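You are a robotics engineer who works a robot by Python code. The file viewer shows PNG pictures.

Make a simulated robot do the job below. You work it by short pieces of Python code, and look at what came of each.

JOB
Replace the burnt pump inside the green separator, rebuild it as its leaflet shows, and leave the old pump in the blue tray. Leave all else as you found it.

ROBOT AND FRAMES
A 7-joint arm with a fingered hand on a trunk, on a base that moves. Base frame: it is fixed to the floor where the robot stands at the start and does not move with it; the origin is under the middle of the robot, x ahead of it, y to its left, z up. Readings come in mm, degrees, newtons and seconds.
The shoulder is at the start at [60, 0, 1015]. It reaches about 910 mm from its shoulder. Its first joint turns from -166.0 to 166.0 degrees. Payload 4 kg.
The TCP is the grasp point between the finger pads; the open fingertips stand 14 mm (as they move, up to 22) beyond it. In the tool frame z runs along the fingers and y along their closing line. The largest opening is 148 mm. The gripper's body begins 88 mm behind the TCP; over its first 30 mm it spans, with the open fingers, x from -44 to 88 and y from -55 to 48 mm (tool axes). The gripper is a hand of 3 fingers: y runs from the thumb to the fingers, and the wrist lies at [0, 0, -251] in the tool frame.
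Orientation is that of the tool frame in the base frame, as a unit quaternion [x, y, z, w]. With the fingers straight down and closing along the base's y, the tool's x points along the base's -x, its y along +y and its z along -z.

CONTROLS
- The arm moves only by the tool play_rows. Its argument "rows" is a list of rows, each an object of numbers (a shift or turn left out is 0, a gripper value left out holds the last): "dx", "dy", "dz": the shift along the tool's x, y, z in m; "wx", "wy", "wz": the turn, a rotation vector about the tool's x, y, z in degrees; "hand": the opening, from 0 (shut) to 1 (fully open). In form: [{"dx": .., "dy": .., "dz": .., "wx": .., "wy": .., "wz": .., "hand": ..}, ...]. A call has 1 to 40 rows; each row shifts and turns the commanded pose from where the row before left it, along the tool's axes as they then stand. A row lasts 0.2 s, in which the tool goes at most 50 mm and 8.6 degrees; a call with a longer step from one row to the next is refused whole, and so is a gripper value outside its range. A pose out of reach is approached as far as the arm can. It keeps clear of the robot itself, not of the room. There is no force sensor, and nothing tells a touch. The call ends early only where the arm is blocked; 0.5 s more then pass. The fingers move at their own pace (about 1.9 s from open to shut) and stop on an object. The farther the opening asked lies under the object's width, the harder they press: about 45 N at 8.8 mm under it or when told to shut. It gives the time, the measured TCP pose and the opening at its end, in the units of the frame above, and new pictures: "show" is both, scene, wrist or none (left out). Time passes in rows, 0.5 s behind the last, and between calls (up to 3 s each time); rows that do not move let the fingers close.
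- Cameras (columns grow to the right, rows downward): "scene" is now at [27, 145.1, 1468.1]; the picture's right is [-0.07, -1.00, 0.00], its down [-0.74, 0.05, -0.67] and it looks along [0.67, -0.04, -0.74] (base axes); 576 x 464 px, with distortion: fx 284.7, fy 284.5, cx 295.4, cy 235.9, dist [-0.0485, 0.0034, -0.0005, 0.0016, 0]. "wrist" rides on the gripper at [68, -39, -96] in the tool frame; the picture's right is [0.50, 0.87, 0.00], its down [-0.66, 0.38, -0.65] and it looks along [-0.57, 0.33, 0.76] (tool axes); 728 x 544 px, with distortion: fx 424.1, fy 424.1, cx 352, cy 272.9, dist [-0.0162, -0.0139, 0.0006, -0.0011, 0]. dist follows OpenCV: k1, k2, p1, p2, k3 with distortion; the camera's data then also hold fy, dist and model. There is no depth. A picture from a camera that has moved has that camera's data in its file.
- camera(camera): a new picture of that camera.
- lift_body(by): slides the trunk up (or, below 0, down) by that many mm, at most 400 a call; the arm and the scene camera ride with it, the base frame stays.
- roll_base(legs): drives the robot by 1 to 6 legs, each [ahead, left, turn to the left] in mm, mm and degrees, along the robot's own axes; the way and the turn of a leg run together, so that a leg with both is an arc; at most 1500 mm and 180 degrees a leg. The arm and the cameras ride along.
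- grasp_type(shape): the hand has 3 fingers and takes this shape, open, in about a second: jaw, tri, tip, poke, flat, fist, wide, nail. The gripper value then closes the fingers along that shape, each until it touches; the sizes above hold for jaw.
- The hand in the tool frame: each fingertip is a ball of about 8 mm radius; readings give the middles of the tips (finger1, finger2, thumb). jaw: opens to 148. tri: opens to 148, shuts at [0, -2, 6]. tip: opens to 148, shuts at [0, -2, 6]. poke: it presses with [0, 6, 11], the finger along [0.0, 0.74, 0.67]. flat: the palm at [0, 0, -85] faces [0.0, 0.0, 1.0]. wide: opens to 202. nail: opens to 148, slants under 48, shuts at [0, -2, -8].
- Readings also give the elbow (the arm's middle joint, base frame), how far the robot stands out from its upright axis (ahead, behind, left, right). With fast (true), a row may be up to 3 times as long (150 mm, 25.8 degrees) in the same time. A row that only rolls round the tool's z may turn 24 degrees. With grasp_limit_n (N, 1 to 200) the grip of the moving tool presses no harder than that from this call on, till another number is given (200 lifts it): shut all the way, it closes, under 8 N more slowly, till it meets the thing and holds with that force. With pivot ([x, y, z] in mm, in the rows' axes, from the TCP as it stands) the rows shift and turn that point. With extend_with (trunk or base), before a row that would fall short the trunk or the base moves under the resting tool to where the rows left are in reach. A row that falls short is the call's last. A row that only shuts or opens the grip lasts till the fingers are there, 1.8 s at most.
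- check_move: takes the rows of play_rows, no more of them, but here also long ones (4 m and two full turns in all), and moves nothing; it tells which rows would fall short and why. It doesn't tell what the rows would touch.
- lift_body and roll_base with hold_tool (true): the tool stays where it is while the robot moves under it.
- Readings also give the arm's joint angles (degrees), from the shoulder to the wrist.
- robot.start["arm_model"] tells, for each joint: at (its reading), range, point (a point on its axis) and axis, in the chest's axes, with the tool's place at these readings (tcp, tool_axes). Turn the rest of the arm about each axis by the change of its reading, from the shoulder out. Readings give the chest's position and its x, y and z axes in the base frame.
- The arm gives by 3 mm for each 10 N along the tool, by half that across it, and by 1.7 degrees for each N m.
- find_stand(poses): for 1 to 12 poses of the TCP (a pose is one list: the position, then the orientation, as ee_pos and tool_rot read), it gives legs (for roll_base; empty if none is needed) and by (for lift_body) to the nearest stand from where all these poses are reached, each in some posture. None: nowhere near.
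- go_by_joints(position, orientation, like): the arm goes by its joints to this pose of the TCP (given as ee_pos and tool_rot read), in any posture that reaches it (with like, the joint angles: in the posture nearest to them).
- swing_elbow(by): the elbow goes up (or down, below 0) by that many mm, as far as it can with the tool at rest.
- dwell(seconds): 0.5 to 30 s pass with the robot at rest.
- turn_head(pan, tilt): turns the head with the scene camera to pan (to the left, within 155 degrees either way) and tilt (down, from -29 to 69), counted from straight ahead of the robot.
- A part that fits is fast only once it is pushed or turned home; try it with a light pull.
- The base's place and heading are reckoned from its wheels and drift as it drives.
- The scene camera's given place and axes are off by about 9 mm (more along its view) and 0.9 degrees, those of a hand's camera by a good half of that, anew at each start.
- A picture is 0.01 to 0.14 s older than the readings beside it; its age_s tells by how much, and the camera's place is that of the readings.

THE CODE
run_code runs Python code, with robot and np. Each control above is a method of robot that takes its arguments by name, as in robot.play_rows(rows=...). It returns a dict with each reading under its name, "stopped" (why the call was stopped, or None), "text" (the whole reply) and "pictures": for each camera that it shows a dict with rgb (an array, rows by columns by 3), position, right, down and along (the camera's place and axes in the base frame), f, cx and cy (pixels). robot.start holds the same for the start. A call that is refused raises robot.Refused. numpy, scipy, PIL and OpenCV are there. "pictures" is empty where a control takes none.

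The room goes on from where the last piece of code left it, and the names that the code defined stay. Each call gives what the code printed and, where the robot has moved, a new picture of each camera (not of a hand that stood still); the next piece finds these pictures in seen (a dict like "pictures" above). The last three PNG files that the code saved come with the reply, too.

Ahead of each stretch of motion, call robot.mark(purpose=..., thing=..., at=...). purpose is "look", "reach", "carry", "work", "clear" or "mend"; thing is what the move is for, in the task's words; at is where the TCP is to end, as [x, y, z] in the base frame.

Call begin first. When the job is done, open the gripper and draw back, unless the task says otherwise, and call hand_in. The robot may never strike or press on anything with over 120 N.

Request:
begin()

```text
The code runs in /workdir/runs/start0.
time_s: 0.0
ee_pos: [404.0, -85.9, 1002.6]
tool_rot: [0.0, 1.0, 0.0, 0.0]
gripper_width: 148.0
shape: jaw
fingertips: [[71.6, 41.5, 5.7], [-71.2, 41.6, 5.7], [0.1, -82.8, 6.3]]
joint angles: [-2.1, 1.3, -16.2, 112.5, 0.4, 66.2, -104.3]
elbow: [103.4, -11.3, 1350.3]
trunk travel left (down, up): [-450.0, 140.0]
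robot x, y, heading: [0.3, 0.8, -0.1]
stands out: [487.0, 285.0, 328.0, 261.0]
chest position: [0.7, 0.3, 1013.4]
chest axes: [[1.0, 0.0, 0.0], [0.0, 1.0, -0.0001], [0.0, 0.0001, 1.0]]
head pan, tilt: [-3.9, 48.1]
at 0 s; pictures: scene, wrist
```

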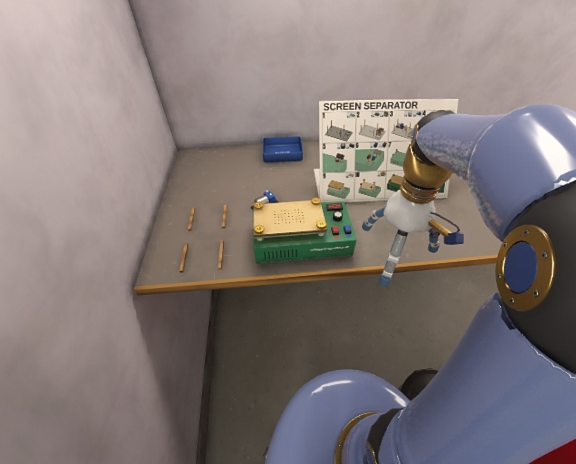

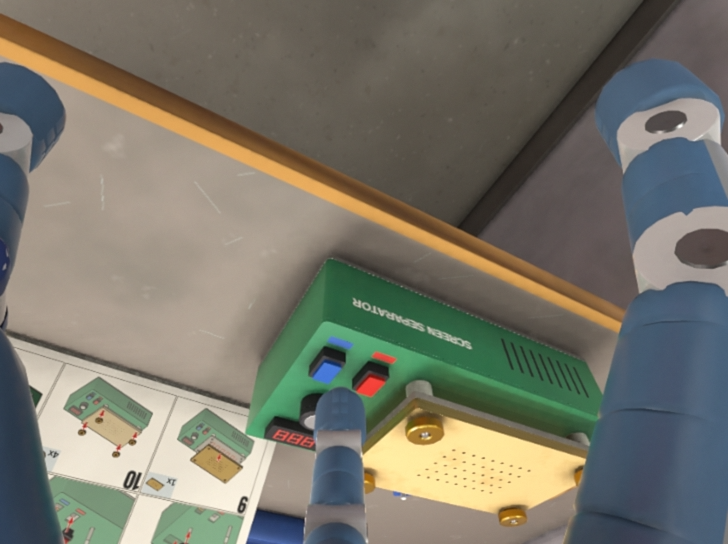

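```python
import cv2, json
from PIL import Image
print(robot.start.keys())
for k,v in robot.start.items():
    if k not in('pictures',): print(k, v)
P=robot.start['pictures']
for c in P:
    print(c,{k:v for k,v in P[c].items() if k!='rgb'})
def crop(p,box,s,name):
    im=Image.fromarray(p['rgb'] if isinstance(p,dict) else p).crop(box)
    im=im.resize((int(im.width*s),int(im.height*s)),Image.BICUBIC); im.save(name)
crop(P['scene'],(130,90,470,300),4,'a.png')
crop(P['scene'],(310,90,470,210),8,'b.png')
```

```text
dict_keys(['stopped', 'text', 'time_s', 'ee_pos', 'tool_rot', 'gripper_width', 'shape', 'fingertips', 'joint angles', 'elbow', 'trunk travel left (down, up)', 'robot x, y, heading', 'stands out', 'chest position', 'chest axes', 'head pan, tilt', 'pictures', 'arm_model'])
stopped None
text time_s: 0.0
ee_pos: [404.0, -85.9, 1002.6]
tool_rot: [0.0, 1.0, 0.0, 0.0]
gripper_width: 148.0
shape: jaw
fingertips: [[71.6, 41.5, 5.7], [-71.2, 41.6, 5.7], [0.1, -82.8, 6.3]]
joint angles: [-2.1, 1.3, -16.2, 112.5, 0.4, 66.2, -104.3]
elbow: [103.4, -11.3, 1350.3]
trunk travel left (down, up): [-450.0, 140.0]
robot x, y, heading: [0.3, 0.8, -0.1]
stands out: [487.0, 285.0, 328.0, 261.0]
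chest position: [0.7, 0.3, 1013.4]
chest axes: [[1.0, 0.0, 0.0], [0.0, 1.0, -0.0001], [0.0, 0.0001, 1.0]]
head pan, tilt: [-3.9, 48.1]
time_s 0.0
ee_pos [404.0, -85.9, 1002.6]
tool_rot [0.0, 1.0, 0.0, 0.0]
gripper_width 148.0
shape jaw
fingertips [[71.6, 41.5, 5.7], [-71.2, 41.6, 5.7], [0.1, -82.8, 6.3]]
joint angles [-2.1, 1.3, -16.2, 112.5, 0.4, 66.2, -104.3]
elbow [103.4, -11.3, 1350.3]
trunk travel left (down, up) [-450.0, 140.0]
robot x, y, heading [0.3, 0.8, -0.1]
stands out [487.0, 285.0, 328.0, 261.0]
chest position [0.7, 0.3, 1013.4]
chest axes [[1.0, 0.0, 0.0], [0.0, 1.0, -0.0001], [0.0, 0.0001, 1.0]]
head pan, tilt [-3.9, 48.1]
arm_model {'at': [-2.06, 1.27, -16.18, 112.53, 0.39, 66.25, -104.27], 'range': [[-164.0, 164.0], [-84.0, 118.0], [-147.0, 147.0], [2.0, 147.0], [-164.0, 164.0], [-115.0, 115.0], [-172.0, 172.0]], 'point': [[60.0, 0.0, -161.7], [60.0, -0.1, 0.2], [62.2, 0.0, 101.2], [102.8, -8.7, 335.9], [208.9, -35.4, 327.7], [404.0, -85.0, 239.1], [404.0, -85.0, 169.1]], 'axis': [[0.0, 0.0001, -1.0], [-0.036, 0.9994, 0.0001], [0.0221, 0.0007, 0.9998], [0.2438, 0.9698, -0.0061], [0.8871, -0.2256, -0.4027], [0.2465, 0.9691, 0.0001], [0.0001, 0.0001, -1.0]], 'slides': [False, False, False, False, False, False, False], 'tcp': [404.0, -85.0, -11.6], 'tool_axes': [[-1.0, 0.0, -0.0001], [0.0, 1.0, 0.0001], [0.0001, 0.0001, -1.0]]}
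scene {'position': array([  27. ,  145.1, 1468.1]), 'right': array([-6.730e-02, -9.977e-01,  1.000e-04]), 'down': array([-0.7429,  0.0501, -0.6675]), 'along': array([ 0.666 , -0.0449, -0.7446]), 'f': 284.7, 'cx': 295.4, 'cy': 235.9, 'fy': 284.5, 'dist': array([-0.0485,  0.0034, -0.0005,  0.0016,  0.    ]), 'model': 'radial', 'age_s': 0.02}
wrist {'position': array([ 335.6, -124.7, 1099.4]), 'right': array([-5.006e-01,  8.657e-01, -2.000e-04]), 'down': array([0.6546, 0.3786, 0.6543]), 'along': array([ 0.5666,  0.3274, -0.7562]), 'f': 424.1, 'cx': 352.0, 'cy': 272.9, 'fy': 424.1, 'dist': array([-0.0162, -0.0139,  0.0006, -0.0011,  0.    ]), 'model': 'radial', 'age_s': 0.022}
at 0 s; pictures: a.png, b.png
```

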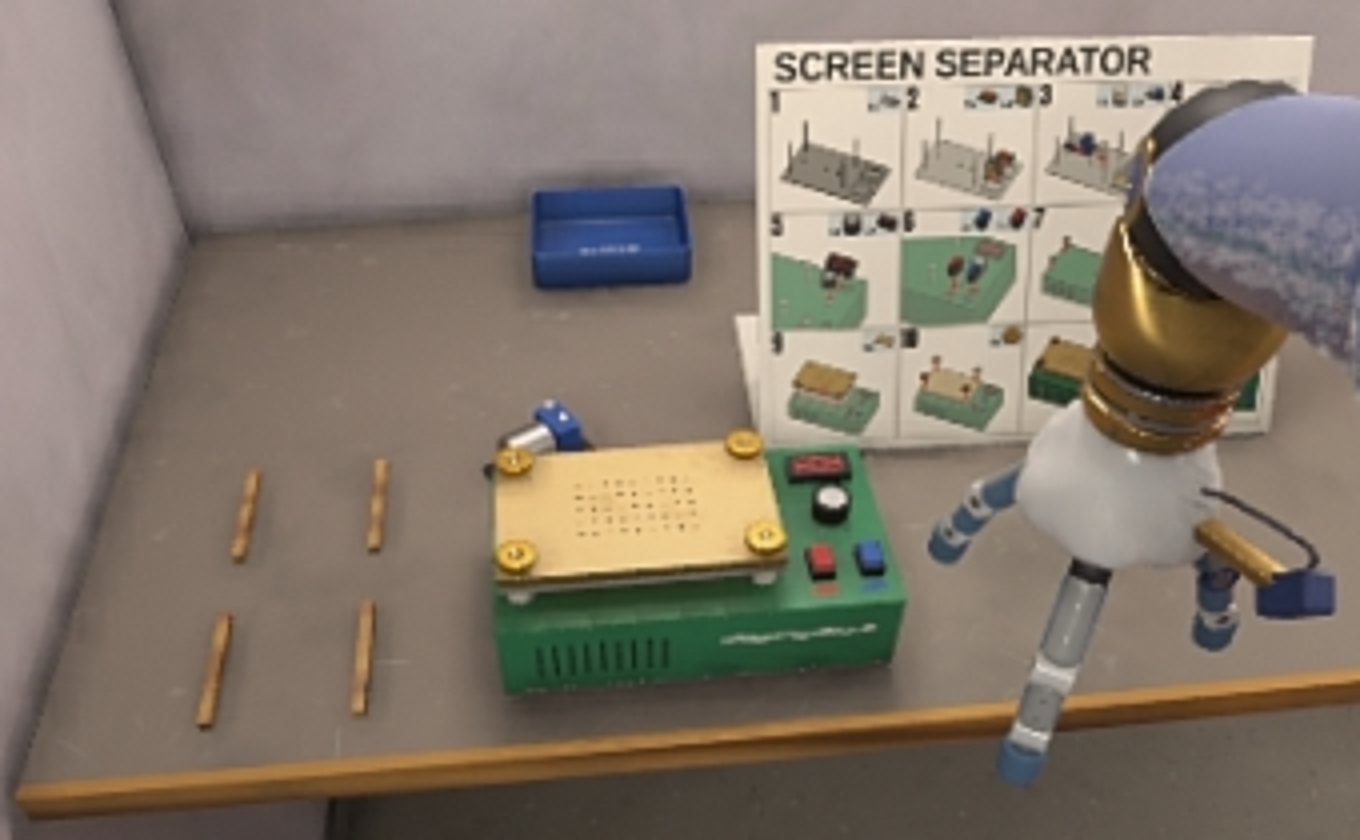

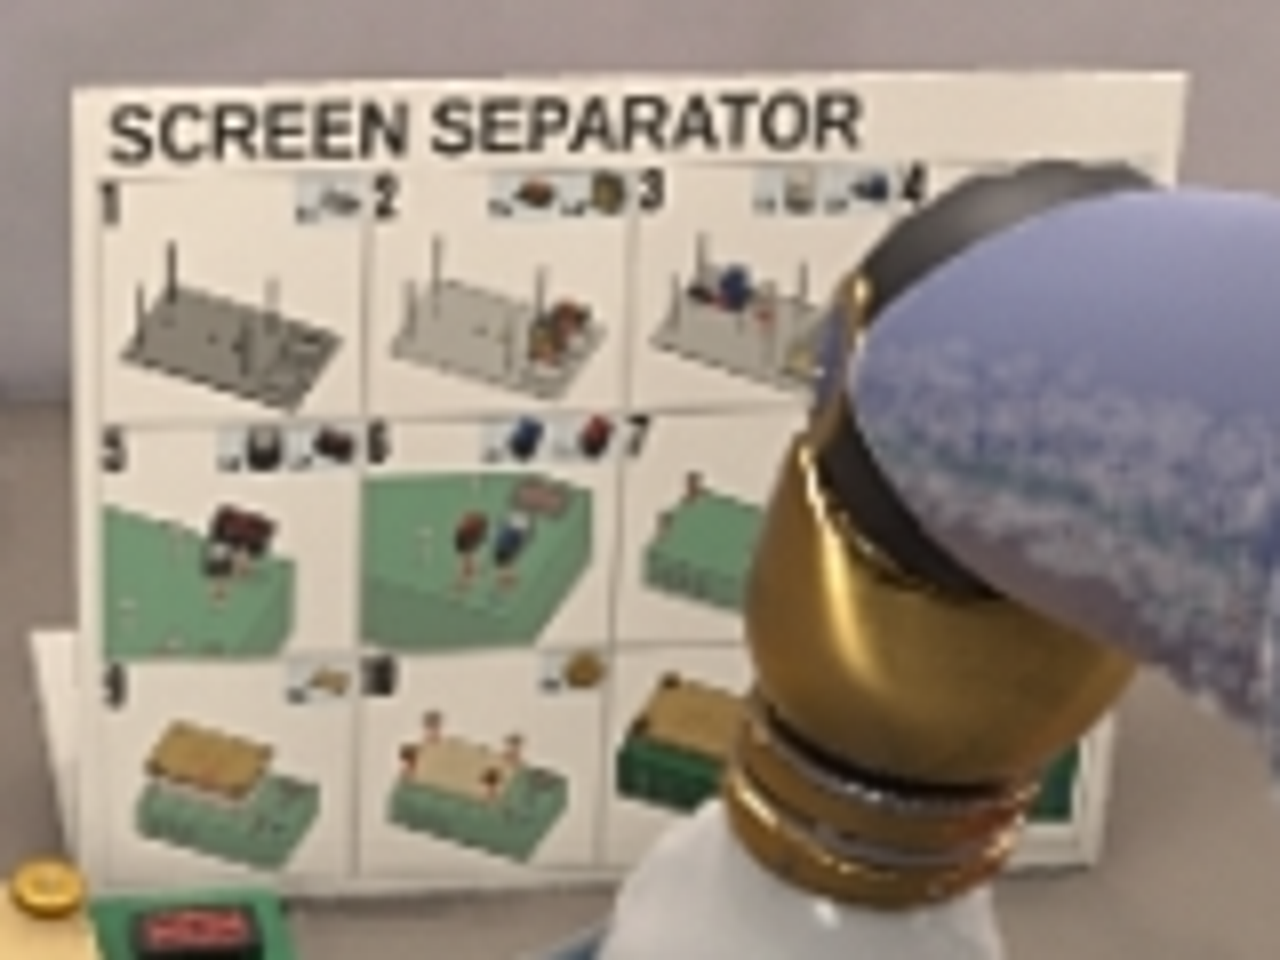

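```python
from scipy.spatial.transform import Rotation as Rot
def camK(p): return np.array([[p['f'],0,p['cx']],[0,p.get('fy',p['f']),p['cy']],[0,0,1.]])
def camR(p): return np.array([p['right'],p['down'],p['along']],float).T
def ray(p,u,v):
    q=cv2.undistortPoints(np.array([[[u,v]]],float),camK(p),np.array(p['dist'],float))[0,0]
    d=camR(p)@np.array([q[0],q[1],1.]); return np.array(p['position'],float), d/np.linalg.norm(d)
def onz(p,u,v,z):
    o,d=ray(p,u,v); return o+d*(z-o[2])/d[2]
def proj(p,X):
    X=np.atleast_2d(np.array(X,float)); Xc=(X-np.array(p['position']))@camR(p)
    uv,_=cv2.projectPoints(Xc,np.zeros(3),np.zeros(3),camK(p),np.array(p['dist'],float)); return uv[:,0,:]
def tri(obs):
    A=np.zeros((3,3));b=np.zeros(3);rs=[]
    for p,u,v in obs:
        o,d=ray(p,u,v);M=np.eye(3)-np.outer(d,d);A+=M;b+=M@o;rs.append((o,M))
    X=np.linalg.solve(A,b); return X,[round(float(np.linalg.norm(M@(X-o))),1) for o,M in rs]
np.set_printoptions(precision=1,suppress=True)
S0,W0=P['scene'],P['wrist']
def s4(x,y): return (130+x/4-0.375,90+y/4-0.375)
pts={'nutFR':(s4(765,537),(424,430)),'nutFL':(s4(516,555),(587,478)),'nutBL':(s4(514,460),(512,517)),'red':(s4(821,558),(371,381)),'blue':(s4(869,555),(326,368)),'boxFRtop':(s4(905,598),(322,321)),'boxFRbot':(s4(891,662),(331,259))}
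for k,(a,b) in pts.items(): print(k,tri([(S0,*a),(W0,*b)]))
crop(W0,(0,230,728,544),2,'a.png')
```

```text
nutFR (array([530.4,  45.4, 954.6]), [5.8, 5.8])
nutFL (array([528.9, 203.4, 952.3]), [6.8, 6.8])
nutBL (array([614.7, 205.6, 954.6]), [6.0, 6.0])
red (array([532.5,   6.8, 929.5]), [5.3, 5.3])
blue (array([534.1, -25.6, 929.3]), [6.0, 6.0])
boxFRtop (array([504.8, -44.3, 919.5]), [6.6, 6.6])
boxFRbot (array([502. , -42.4, 858.6]), [8.1, 8.1])
at 0 s; pictures: a.png
```

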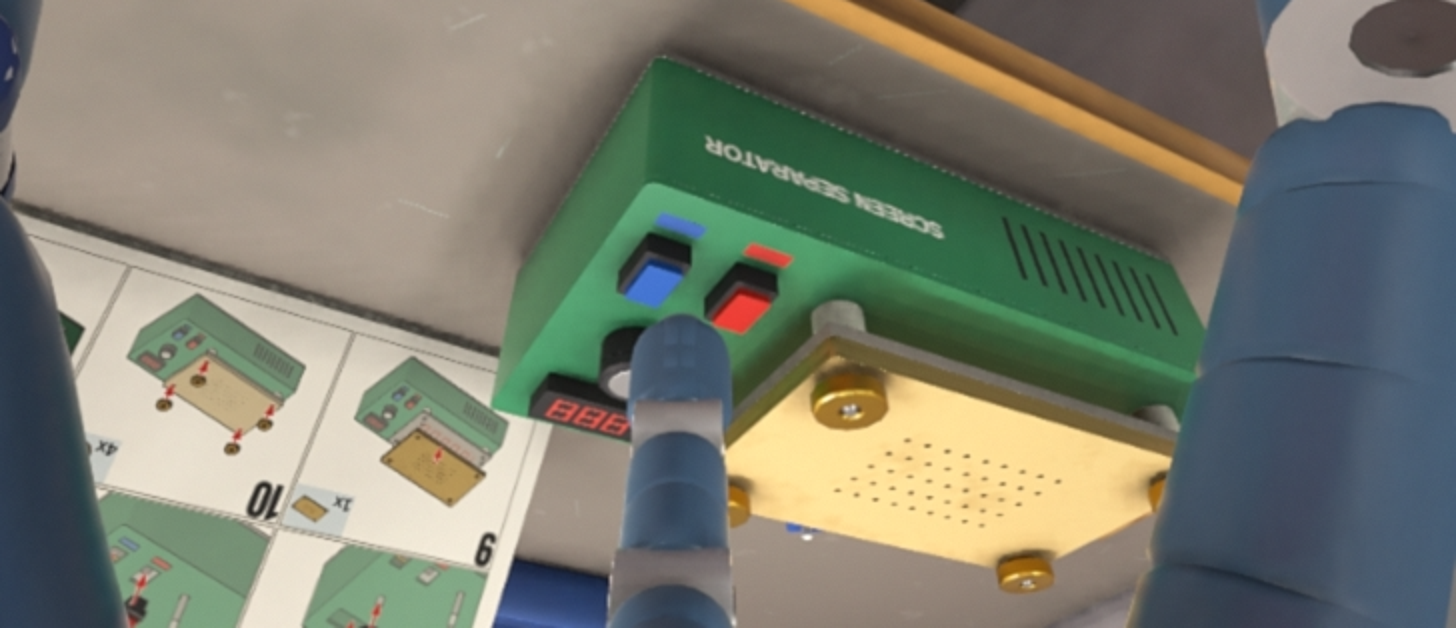

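```python
print('leaf 9/10 bottom', tri([(S0,310+355/8,90+872/8),(W0,353/2,230+334/2)]))
print('leaf 10/11 bottom', tri([(S0,310+603/8,90+868/8),(W0,131/2,230+267/2)]))
print('leaf 9/10 top', tri([(S0,310+360/8,90+655/8),(W0,278/2,230+525/2)]))
zt=853
for k,q in {'leafBL':(762,445),'leafBR':(1270,432),'trayFL':(534,288),'trayFR':(690,283),'r1a':(255,470),'r1b':(238,560),'r2a':(381,461),'r2b':(374,550),'r3a':(224,614),'r3b':(205,726),'r4a':(367,602),'r4b':(359,713),'tabFL':(18,795),'tabBL':(190,240),'tabF2':(1360,670),'pump':(540,445),'boxFLb':(503,695),'boxFRb':(891,662)}.items():
    print(k,onz(S0,*s4(*q),zt))
for x in (700,750,800,850):
    o,d=ray(S0,*s4(757,43)); print(o+d*(x-o[0])/d[0]); o,d=ray(S0,*s4(1313,37)); print(o+d*(x-o[0])/d[0])
```

```text
leaf 9/10 bottom (array([706.3, -91.3, 877.5]), [5.6, 5.6])
leaf 10/11 bottom (array([ 683.7, -182.4,  891.7]), [4.1, 4.1])
leaf 9/10 top (array([748.8, -91.2, 949. ]), [4.2, 4.2])
leafBL [725.   17.2 853. ]
leafBR [ 714.7 -409.9  853. ]
trayFL [964.6 205.2 853. ]
trayFR [962.6  56.4 853. ]
r1a [723.3 427.4 853. ]
r1b [623.5 422.9 853. ]
r2a [726.9 326.4 853. ]
r2b [626.9 321.8 853. ]
r3a [570.5 423.4 853. ]
r3b [472.9 417.7 853. ]
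r4a [575.2 321.5 853. ]
r4b [477.1 316.6 853. ]
tabFL [426.3 527.8 853. ]
tabBL [1079.2  556.2  853. ]
tabF2 [ 466.  -366.4  853. ]
pump [737.3 198.  853. ]
boxFLb [485.8 221.5 853. ]
boxFRb [496.  -42.9 853. ]
[ 700.    44.8 1188.3]
[ 700.  -297.  1186.9]
[ 750.    37.3 1167.5]
[ 750.  -329.8 1166. ]
[ 800.    29.9 1146.7]
[ 800.  -362.7 1145.1]
[ 850.    22.4 1125.9]
[ 850.  -395.5 1124.2]
at 0 s; pictures: none, as the robot has not moved
```

```python
from scipy.spatial.transform import Slerp
class St: pass
st=St(); st.p=np.array(robot.start['ee_pos'],float); st.R=Rot.from_quat(robot.start['tool_rot']); st.last=robot.start; st.hand=1.0
RD=Rot.from_quat([0,1,0,0])
def Rz(a): return Rot.from_euler('z',a,degrees=True)
def Ry(a): return Rot.from_euler('y',a,degrees=True)
def Rx(a): return Rot.from_euler('x',a,degrees=True)
def down(yaw): return Rz(yaw)*RD
def rows_from(poses,p0=None,R0=None):
    p=st.p.copy() if p0 is None else np.array(p0,float); R=st.R if R0 is None else R0; rows=[]
    for q,Q,h in poses:
        d=R.inv().apply(np.array(q,float)-p)/1000; w=(R.inv()*Q).as_rotvec(degrees=True)
        r=dict(dx=float(d[0]),dy=float(d[1]),dz=float(d[2]),wx=float(w[0]),wy=float(w[1]),wz=float(w[2]))
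        if h is not None: r['hand']=float(np.clip(h,0,1))
        rows.append(r); p=np.array(q,float); R=Q
    return rows
def path(wps,v=40,w=7.5,blend=25,p0=None,R0=None,ease=True):
    """wps: list of (pos,R,hand). corner-rounded path, eased at both ends"""
    p0=st.p if p0 is None else np.array(p0,float); R0=st.R if R0 is None else R0
    Ps=[p0]+[np.array(x[0],float) for x in wps]; Rs=[R0]+[x[1] for x in wps]; Hs=[None]+[x[2] if len(x)>2 else None for x in wps]
    vs=[x[3] if len(x)>3 else v for x in wps]
    T=[0]
    for i in range(1,len(Ps)):
        T.append(T[-1]+max(np.linalg.norm(Ps[i]-Ps[i-1])/vs[i-1],np.degrees((Rs[i-1].inv()*Rs[i]).magnitude())/w,1e-3))
    T=np.array(T); sl=Slerp(T,Rot.concatenate(Rs)); Ps=np.array(Ps)
    def lin(t): return np.array([np.interp(t,T,Ps[:,k]) for k in range(3)])
    def pos(t):
        for i in range(1,len(T)-1):
            L1=np.linalg.norm(Ps[i]-Ps[i-1]);L2=np.linalg.norm(Ps[i+1]-Ps[i])
            a=(T[i]-T[i-1])*min(0.4,blend/max(L1,1e-6)); b=(T[i+1]-T[i])*min(0.4,blend/max(L2,1e-6))
            if T[i]-a<t<T[i]+b:
                s=0.5*(t-T[i]+a)/a if t<T[i] else 0.5+0.5*(t-T[i])/b
                return (1-s)**2*lin(T[i]-a)+2*s*(1-s)*Ps[i]+s*s*lin(T[i]+b)
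        return lin(t)
    n=max(1,int(np.ceil(T[-1]+(1.0 if ease and T[-1]>1.5 else 0)-1e-6)))
    sp=np.ones(n)
    if ease and n>=3: sp[0]=sp[-1]=0.5
    ts=np.cumsum(sp)/sp.sum()*T[-1]; out=[]
    for t in ts:
        t=min(t,T[-1]); i=min(max(1,int(np.searchsorted(T,t-1e-9))),len(T)-1)
        h=None
        for j in range(1,i+1):
            if Hs[j] is not None: h=Hs[j]
        out.append((pos(t),sl([t])[0],h))
    return out
def report(r):
    st.last=r
    e=np.array(r['ee_pos'])-st.p; ew=(Rot.from_quat(r['tool_rot'])*st.R.inv()).as_rotvec(degrees=True)
    print('t',r['time_s'],'pos',r['ee_pos'],'err',e,'rot err',ew,'w',r['gripper_width'],'J',r['joint angles'],'STOP' if r['stopped'] else '',r['stopped'] or '')
def sync(r=None):
    r=r or st.last; st.p=np.array(r['ee_pos'],float); st.R=Rot.from_quat(r['tool_rot'])
def play(poses,show=None,**kw):
    for i in range(0,len(poses),40):
        ch=poses[i:i+40]; a=dict(rows=rows_from(ch),**kw)
        if show and i+40>=len(poses): a['show']=show
        r=robot.play_rows(**a); st.p=np.array(ch[-1][0],float); st.R=ch[-1][1]; report(r)
        if r['stopped']:
            print(r['text']); sync(r); raise RuntimeError('stopped')
    return r
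def go(wps,show=None,v=40,w=7.5,blend=25,**kw): return play(path(wps,v,w,blend),show,**kw)
def check(wps,v=45,w=8):
    ps=[(x[0],x[1],None) for x in wps]
    r=robot.check_move(rows=rows_from(ps)); print(r['text'])
CAMP=np.array([68,-39,-96.]); CAMR=np.array([[0.50,0.87,0],[-0.66,0.38,-0.65],[-0.57,0.33,0.76]]).T
R0=Rot.from_quat(robot.start['tool_rot']); CAMR=R0.inv().as_matrix()@camR(W0); CAMP=R0.inv().apply(W0['position']-np.array(robot.start['ee_pos'])); print(CAMP,CAMR.round(3).tolist())
def wcam(p,R):
    c=dict(W0); c.pop('rgb'); M=R.as_matrix()@CAMR; c['position']=np.array(p)+R.apply(CAMP); c['right'],c['down'],c['along']=M.T; return c
Rl=Ry(-31)*down(-30)
pl=np.array([600,-180,1100.])
c=wcam(pl,Rl); print(c['position'],c['along'].round(2).tolist())
print(proj(c,[[720,17,860],[712,-400,860],[850,22,1125],[850,-395,1125]]))
check([(pl,Rl)])
```

```text
[ 68.4 -38.8 -96.8] [[0.501, -0.655, -0.567], [0.866, 0.379, 0.327], [0.0, -0.654, 0.756]]
[ 482.7 -179.4 1142.5] [0.95, 0.0, -0.31]
[[611.3  16. ]
 [ 53.7   6.8]
 [590.2 388.9]
 [ 95.8 388.8]]
every row is in reach
fingertips at the last pose, as now bent (base frame): [[568.0, -108.0, 1074.0], [673.0, -179.0, 1138.0], [568.0, -250.0, 1074.0]]
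at 0 s; pictures: scene, wrist
```

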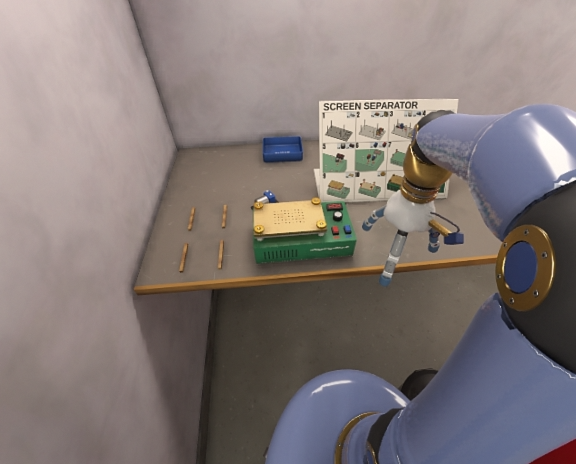

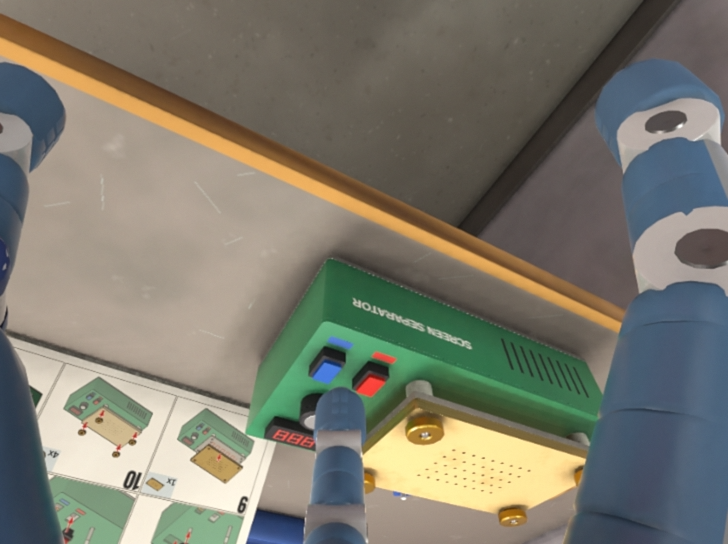

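```python
pl=np.array([605,-185,1090.])
robot.mark(purpose='look',thing='leaflet',at=pl.tolist())
r=go([(pl,Rl,None)],show='both')
L1=r['pictures']['wrist']; S1=r['pictures']['scene']
im=np.ascontiguousarray(L1['rgb'][::-1,::-1])
crop(im,(60,120,400,544),3.2,'a.png'); crop(im,(360,120,700,544),3.2,'b.png')
```

```text
t 2.0 pos [604.2, -181.7, 1091.0] err [-0.8  3.3  1. ] rot err [-0.1  0.3  0. ] w 148.0 J [8.0, 17.2, -20.2, 83.8, 23.4, 53.6, -95.6]
at 2 s; pictures: scene, wrist, a.png, b.png
```

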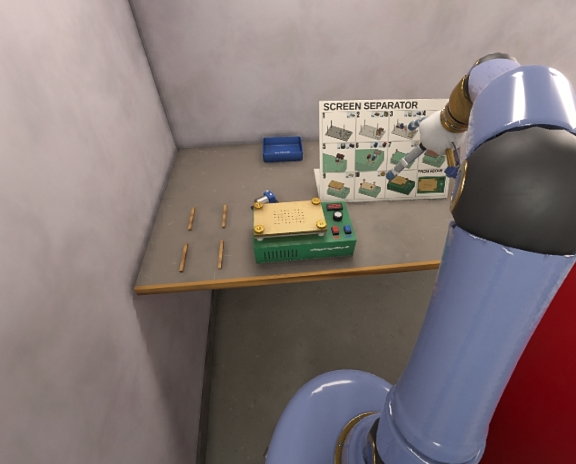

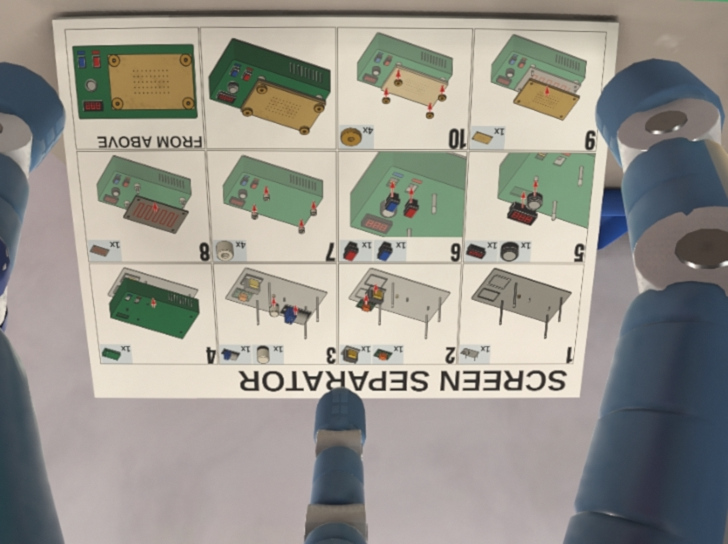

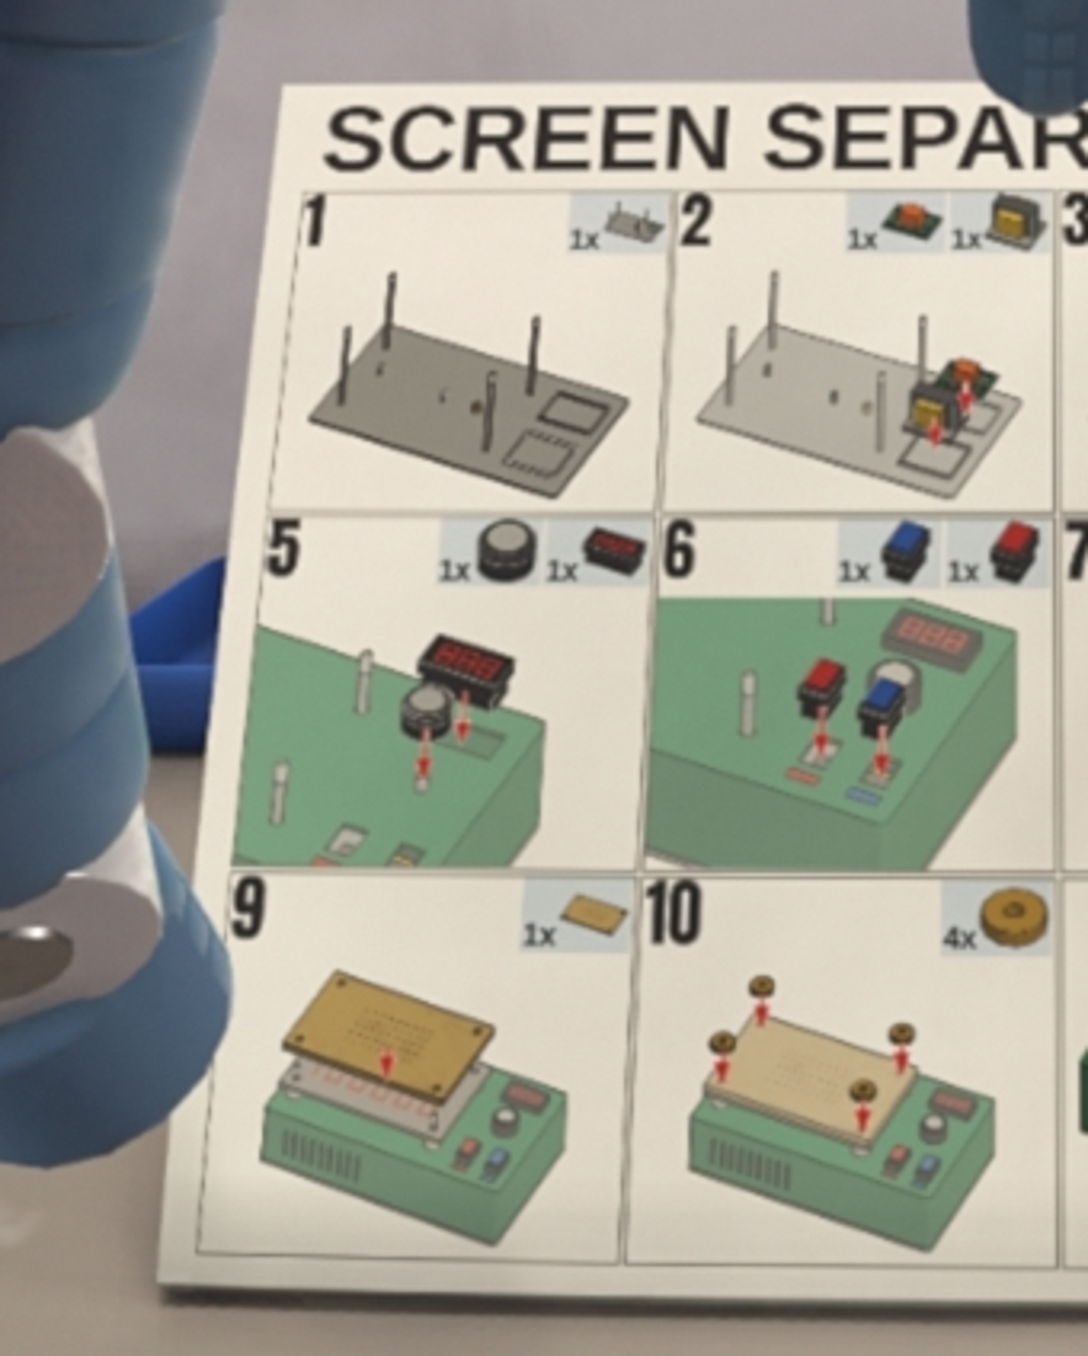

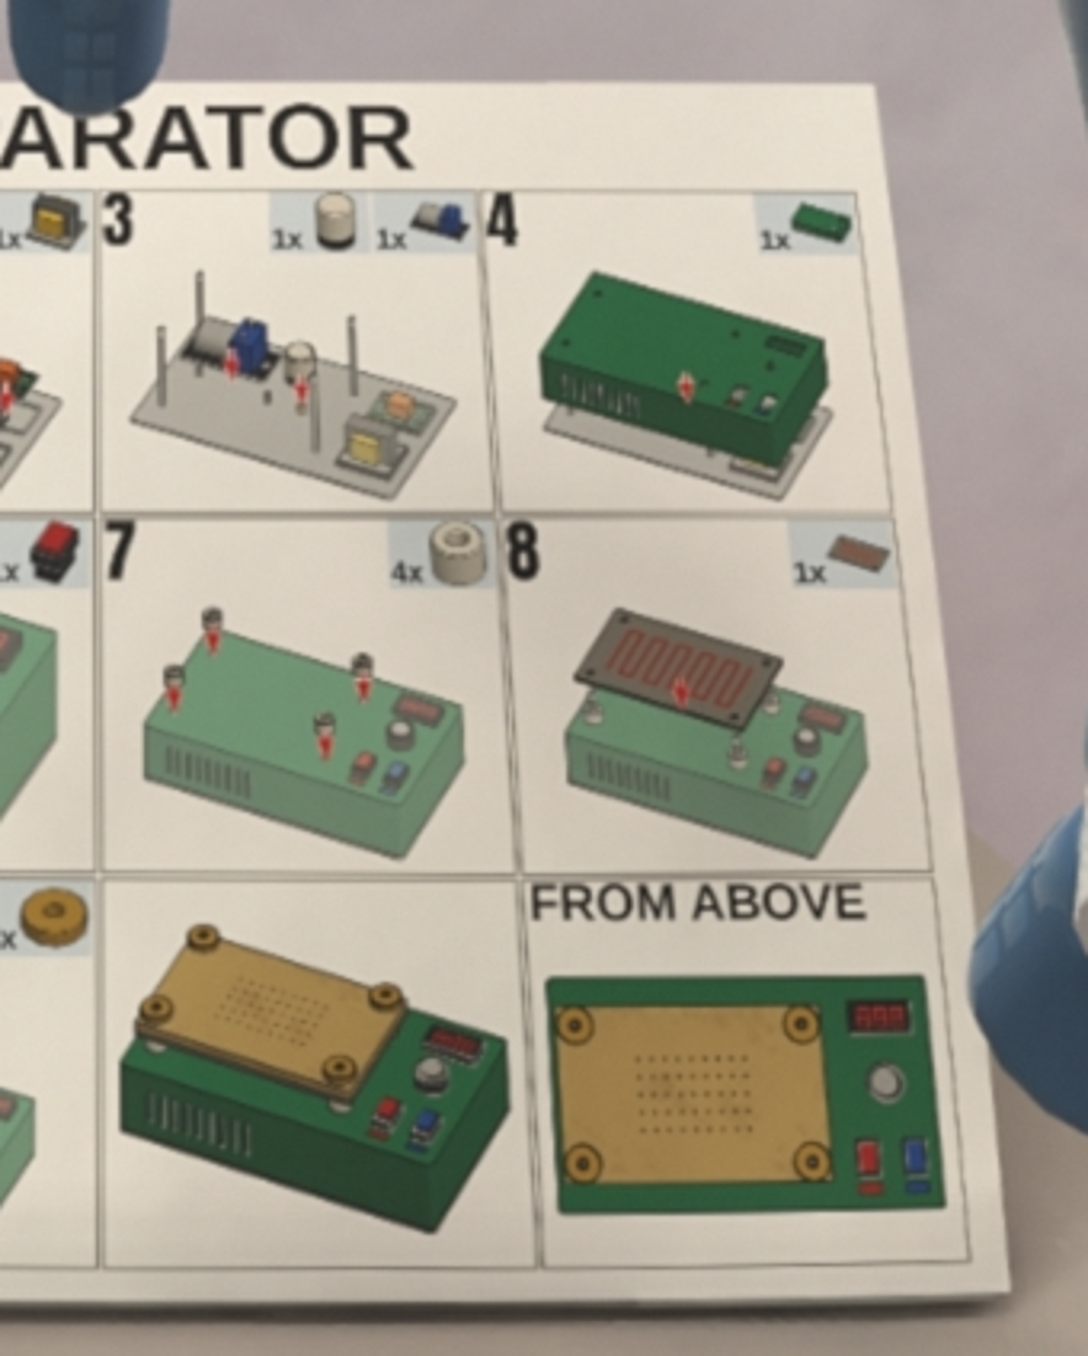

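```python
ims=[robot.camera(camera='wrist')['pictures']['wrist'] for i in range(6)]
print(ims[0]['position'], L1['position'])
av=np.mean([i['rgb'].astype(float) for i in ims],0).astype(np.uint8)
im=np.ascontiguousarray(av[::-1,::-1])
crop(im,(385,175,640,285),6,'a.png'); crop(im,(145,175,395,285),6,'b.png'); crop(im,(130,275,395,395),6,'c.png')
r=robot.dwell(seconds=0.5) if False else None
```

```text
[ 488.4 -181.5 1131.2] [ 488.4 -181.5 1131.2]
at 2 s; pictures: a.png, b.png, c.png
```

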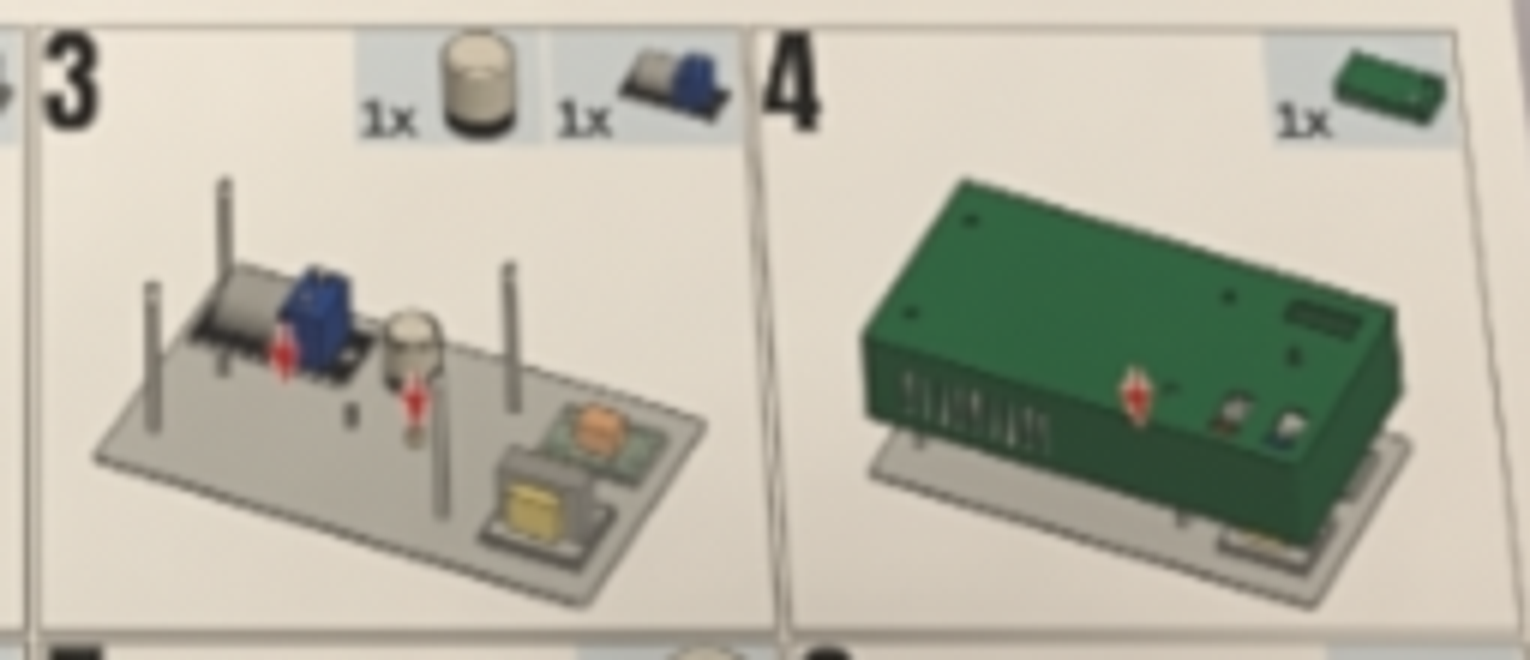

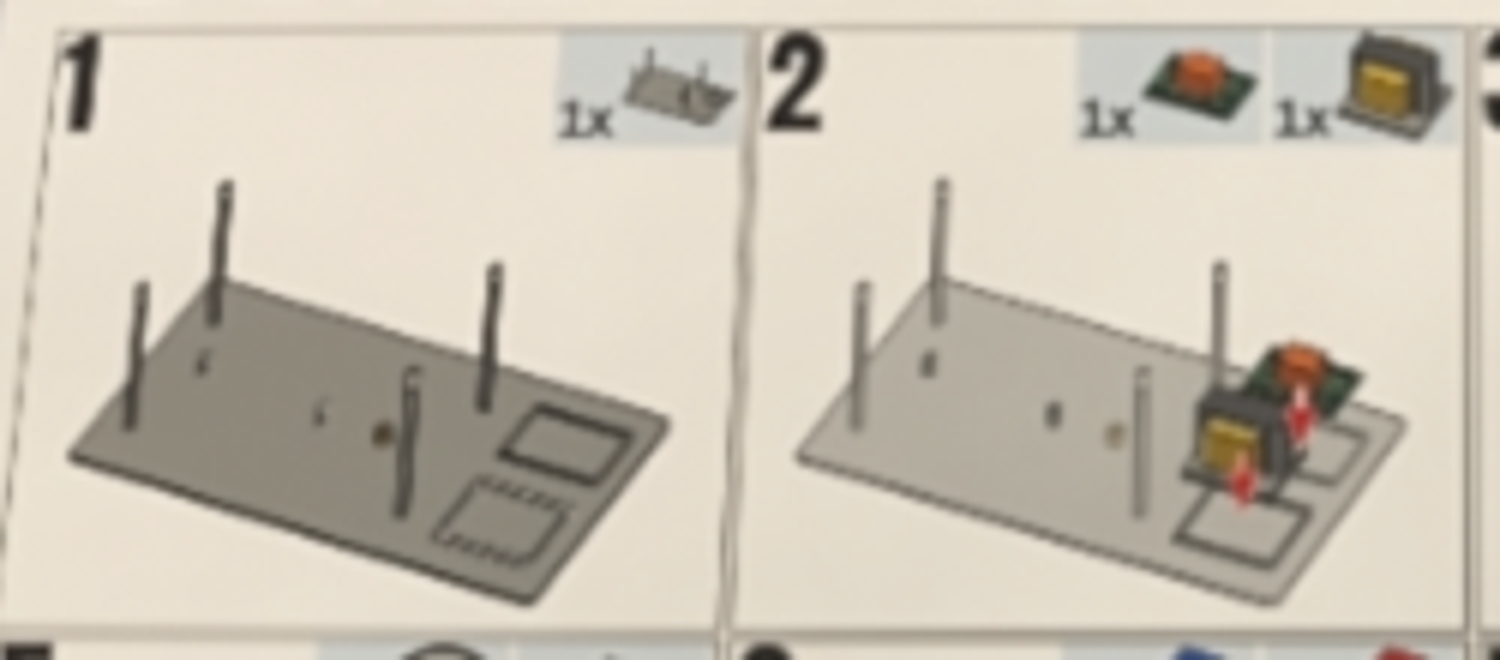

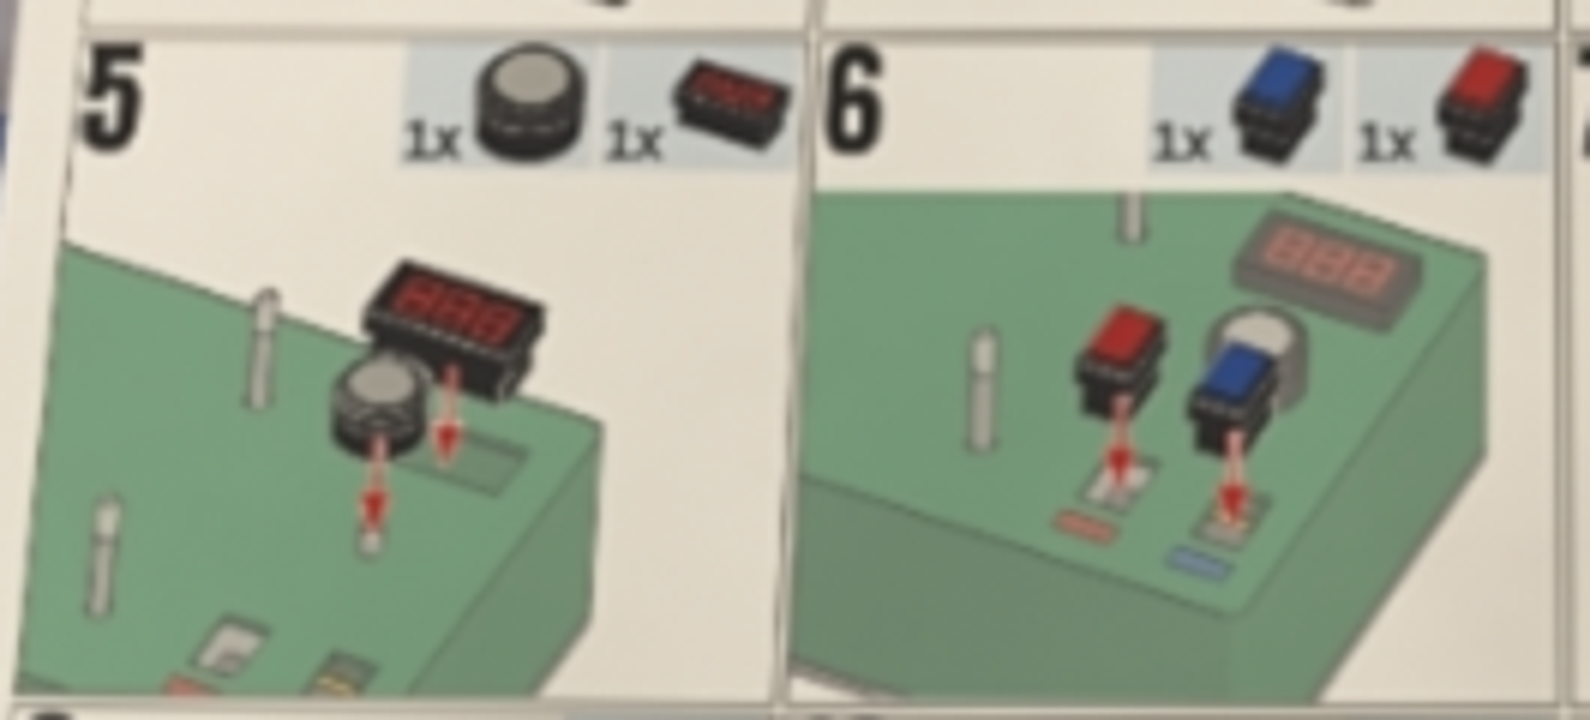

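```python
robot.mark(purpose='reach',thing='separator (a stand from which separator, rests and tray are all in reach)',at=st.p.tolist())
r=robot.roll_base(legs=[[215,100,0]],hold_tool=True)
print(r['text']); st.last=r
S2=r['pictures']['scene']; print({k:v for k,v in S2.items() if k!='rgb'})
```

```text
time_s: 7.6
ee_pos: [602.6, -182.8, 1090.5]
tool_rot: [0.248, 0.932, 0.066, 0.257]
gripper_width: 148.0
shape: jaw
fingertips: [[71.6, 41.5, 5.7], [-71.2, 41.6, 5.7], [0.1, -82.8, 6.3]]
joint angles: [23.4, -2.4, -30.1, 106.8, 27.3, 58.8, -124.7]
elbow: [277.4, 76.9, 1351.2]
trunk travel left (down, up): [-450.0, 140.0]
robot x, y, heading: [212.5, 100.4, 0.1]
stands out: [474.0, 352.0, 328.0, 366.0]
chest position: [211.7, 99.3, 1013.7]
chest axes: [[1.0, 0.0012, 0.0001], [-0.0012, 1.0, 0.0001], [-0.0001, -0.0001, 1.0]]
head pan, tilt: [-3.9, 48.1]
{'position': array([ 238.7,  244.9, 1468.1]), 'right': array([-0.1, -1. , -0. ]), 'down': array([-0.7,  0. , -0.7]), 'along': array([ 0.7, -0. , -0.7]), 'f': 284.7, 'cx': 295.4, 'cy': 235.9, 'fy': 284.5, 'dist': array([-0.,  0., -0.,  0.,  0.]), 'model': 'radial', 'age_s': 0.04}
at 8 s; pictures: scene, wrist
```

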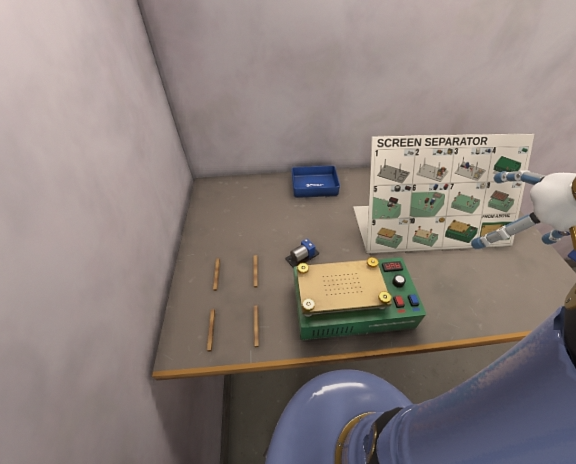

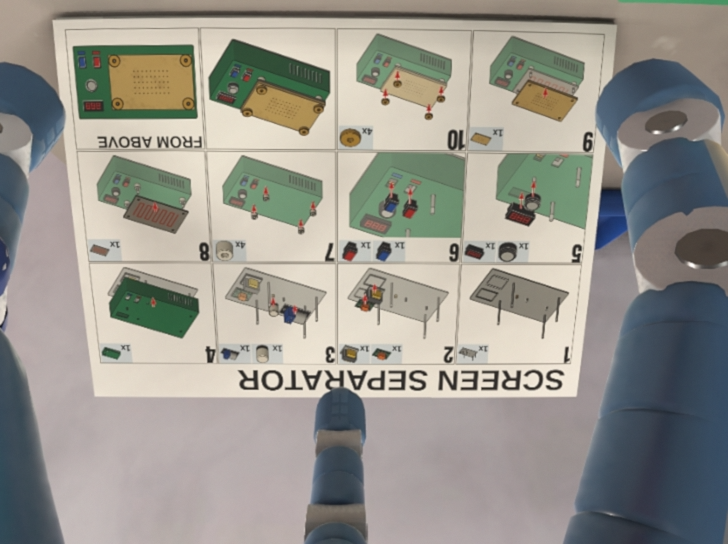

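```python
def avg(cam,n=4):
    ims=[robot.camera(camera=cam)['pictures'][cam] for i in range(n)]
    p=dict(ims[-1]); p['rgb']=np.mean([i['rgb'].astype(float) for i in ims],0).round().astype(np.uint8); return p
S2=avg('scene',6)
crop(S2,(190,150,440,360),6,'a.png')
print(np.mean(np.abs(S2['rgb'].astype(float)-seen['scene']['rgb'])))
```

```text
0.6205848898467433
at 8 s; pictures: a.png
```

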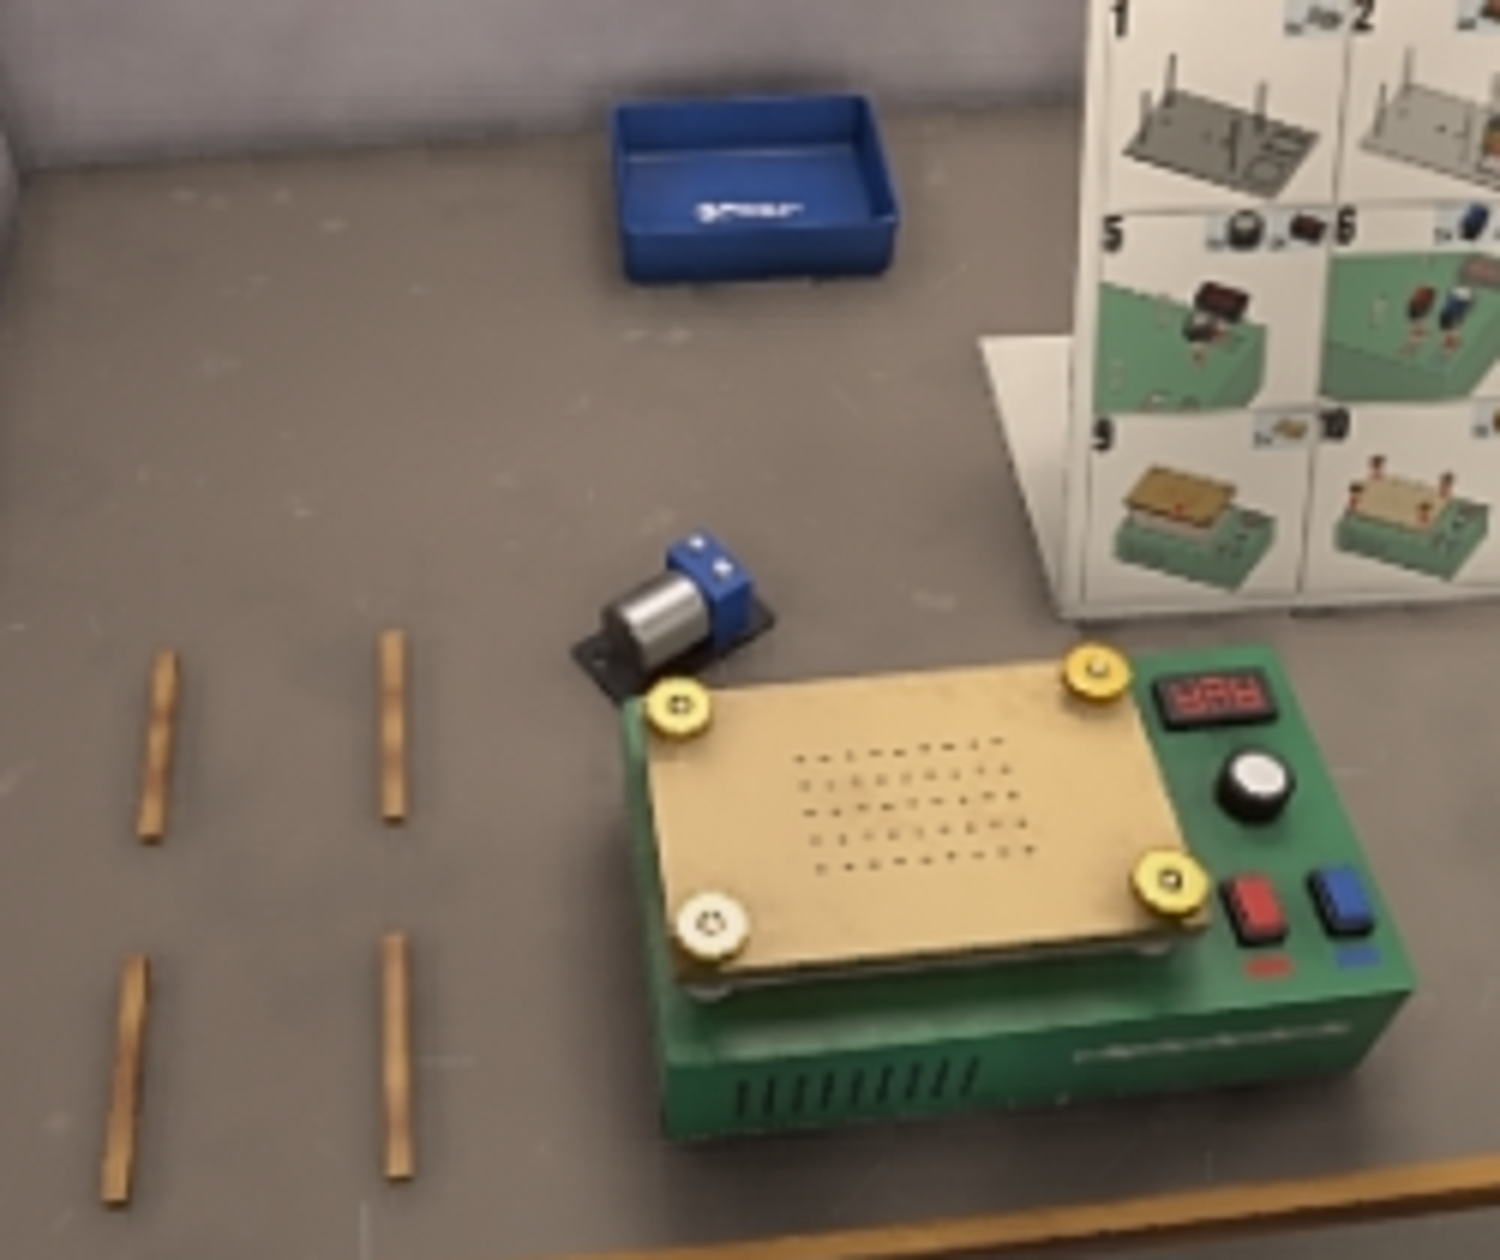

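```python
def s6(x,y): return (190+x/6-0.417,150+y/6-0.417)
prs={'nutFR':((765,537),(1170,881)),'nutFL':((516,555),(712,924)),'nutBL':((514,460),(680,705)),'nutBR':((743,442),(1097,668)),'boxFRt':((905,598),(1414,988)),'boxFRb':((891,662),(1356,1068)),'boxFLb':((503,695),(668,1142)),'boxBRt':((857,445),(1273,645)),
'trayFLb':((536,288),(628,281)),'trayFRb':((690,283),(889,271)),'trayBLt':((533,189),(612,102)),'trayBRt':((685,184),(868,95)),'r1a':((255,470),(167,652)),'r1b':((238,560),(149,840)),'r2a':((381,461),(392,631)),'r2b':((374,550),(394,821)),'r3a':((224,614),(138,956)),'r3b':((205,726),(114,1201)),'r4a':((367,602),(396,934)),'r4b':((359,713),(399,1177)),'nip':((549,403),(697,542))}
for k,(a,b) in prs.items(): print(k,tri([(S0,*s4(*a)),(S2,*s6(*b))]))
```

```text
nutFR (array([514.2,  48.4, 964.2]), [1.0, 1.0])
nutFL (array([509.9, 202.2, 963. ]), [0.6, 0.6])
nutBL (array([600. , 205.3, 960.5]), [0.8, 0.8])
nutBR (array([602.2,  51.9, 965.6]), [1.1, 1.1])
boxFRt (array([485.3, -37.7, 932.1]), [0.0, 0.0])
boxFRb (array([485.7, -38.8, 866.6]), [0.1, 0.1])
boxFLb (array([475.1, 218.6, 868.2]), [1.2, 1.2])
boxBRt (array([635.3, -35.7, 929. ]), [0.9, 0.9])
trayFLb (array([957.7, 202. , 858.3]), [1.1, 1.1])
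trayFRb (array([963.1,  55.9, 853.2]), [0.6, 0.6])
trayBLt (array([1071. ,  203.5,  897.5]), [0.4, 0.4])
trayBRt (array([1074.2,   53.2,  894.3]), [0.6, 0.6])
r1a (array([716.3, 424.3, 859.3]), [0.2, 0.2])
r1b (array([620.8, 421.5, 855.9]), [0.1, 0.1])
r2a (array([723.5, 324.5, 856.6]), [1.1, 1.1])
r2b (array([622.4, 320.1, 857.9]), [0.3, 0.3])
r3a (array([565.7, 419.7, 859. ]), [1.1, 1.1])
r3b (array([470.9, 416.6, 855.7]), [0.1, 0.1])
r4a (array([567.5, 318.1, 862.2]), [1.0, 1.0])
r4b (array([472.1, 314.4, 860.1]), [0.3, 0.3])
nip (array([724.3, 186.2, 907.1]), [0.6, 0.6])
at 8 s; pictures: none, as the robot has not moved
```

```python
sync()
V={}
def snap(name,cam='wrist',n=3):
    p=avg(cam,n); r=robot.camera(camera=cam)
    p['ee']=np.array(r['ee_pos']) if 'ee_pos' in r else np.array(st.last['ee_pos'])
    p['q']=r.get('tool_rot',st.last['tool_rot']); p['tips']=r.get('fingertips',st.last['fingertips']); V[name]=p; return p
robot.mark(purpose='reach',thing='front left nut',at=[525,203,955])
r=go([([545,60,1100],down(-50),None)])
p=snap('h1'); print(p['ee'],p['q'],p['position'])
print(robot.camera(camera='wrist')['text'])
```

```text
t 9.6 pos [541.7, 61.3, 1100.4] err [-3.3  1.3  0.4] rot err [-0.3 -0.1 -0.2] w 148.0 J [14.6, -15.1, 5.1, 111.2, 1.2, 83.7, -49.5]  
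[ 541.7   61.3 1100.4] [0.424, 0.906, -0.002, 0.002] [ 470.3   89.6 1195.8]
taken
at 10 s; pictures: scene, wrist
```

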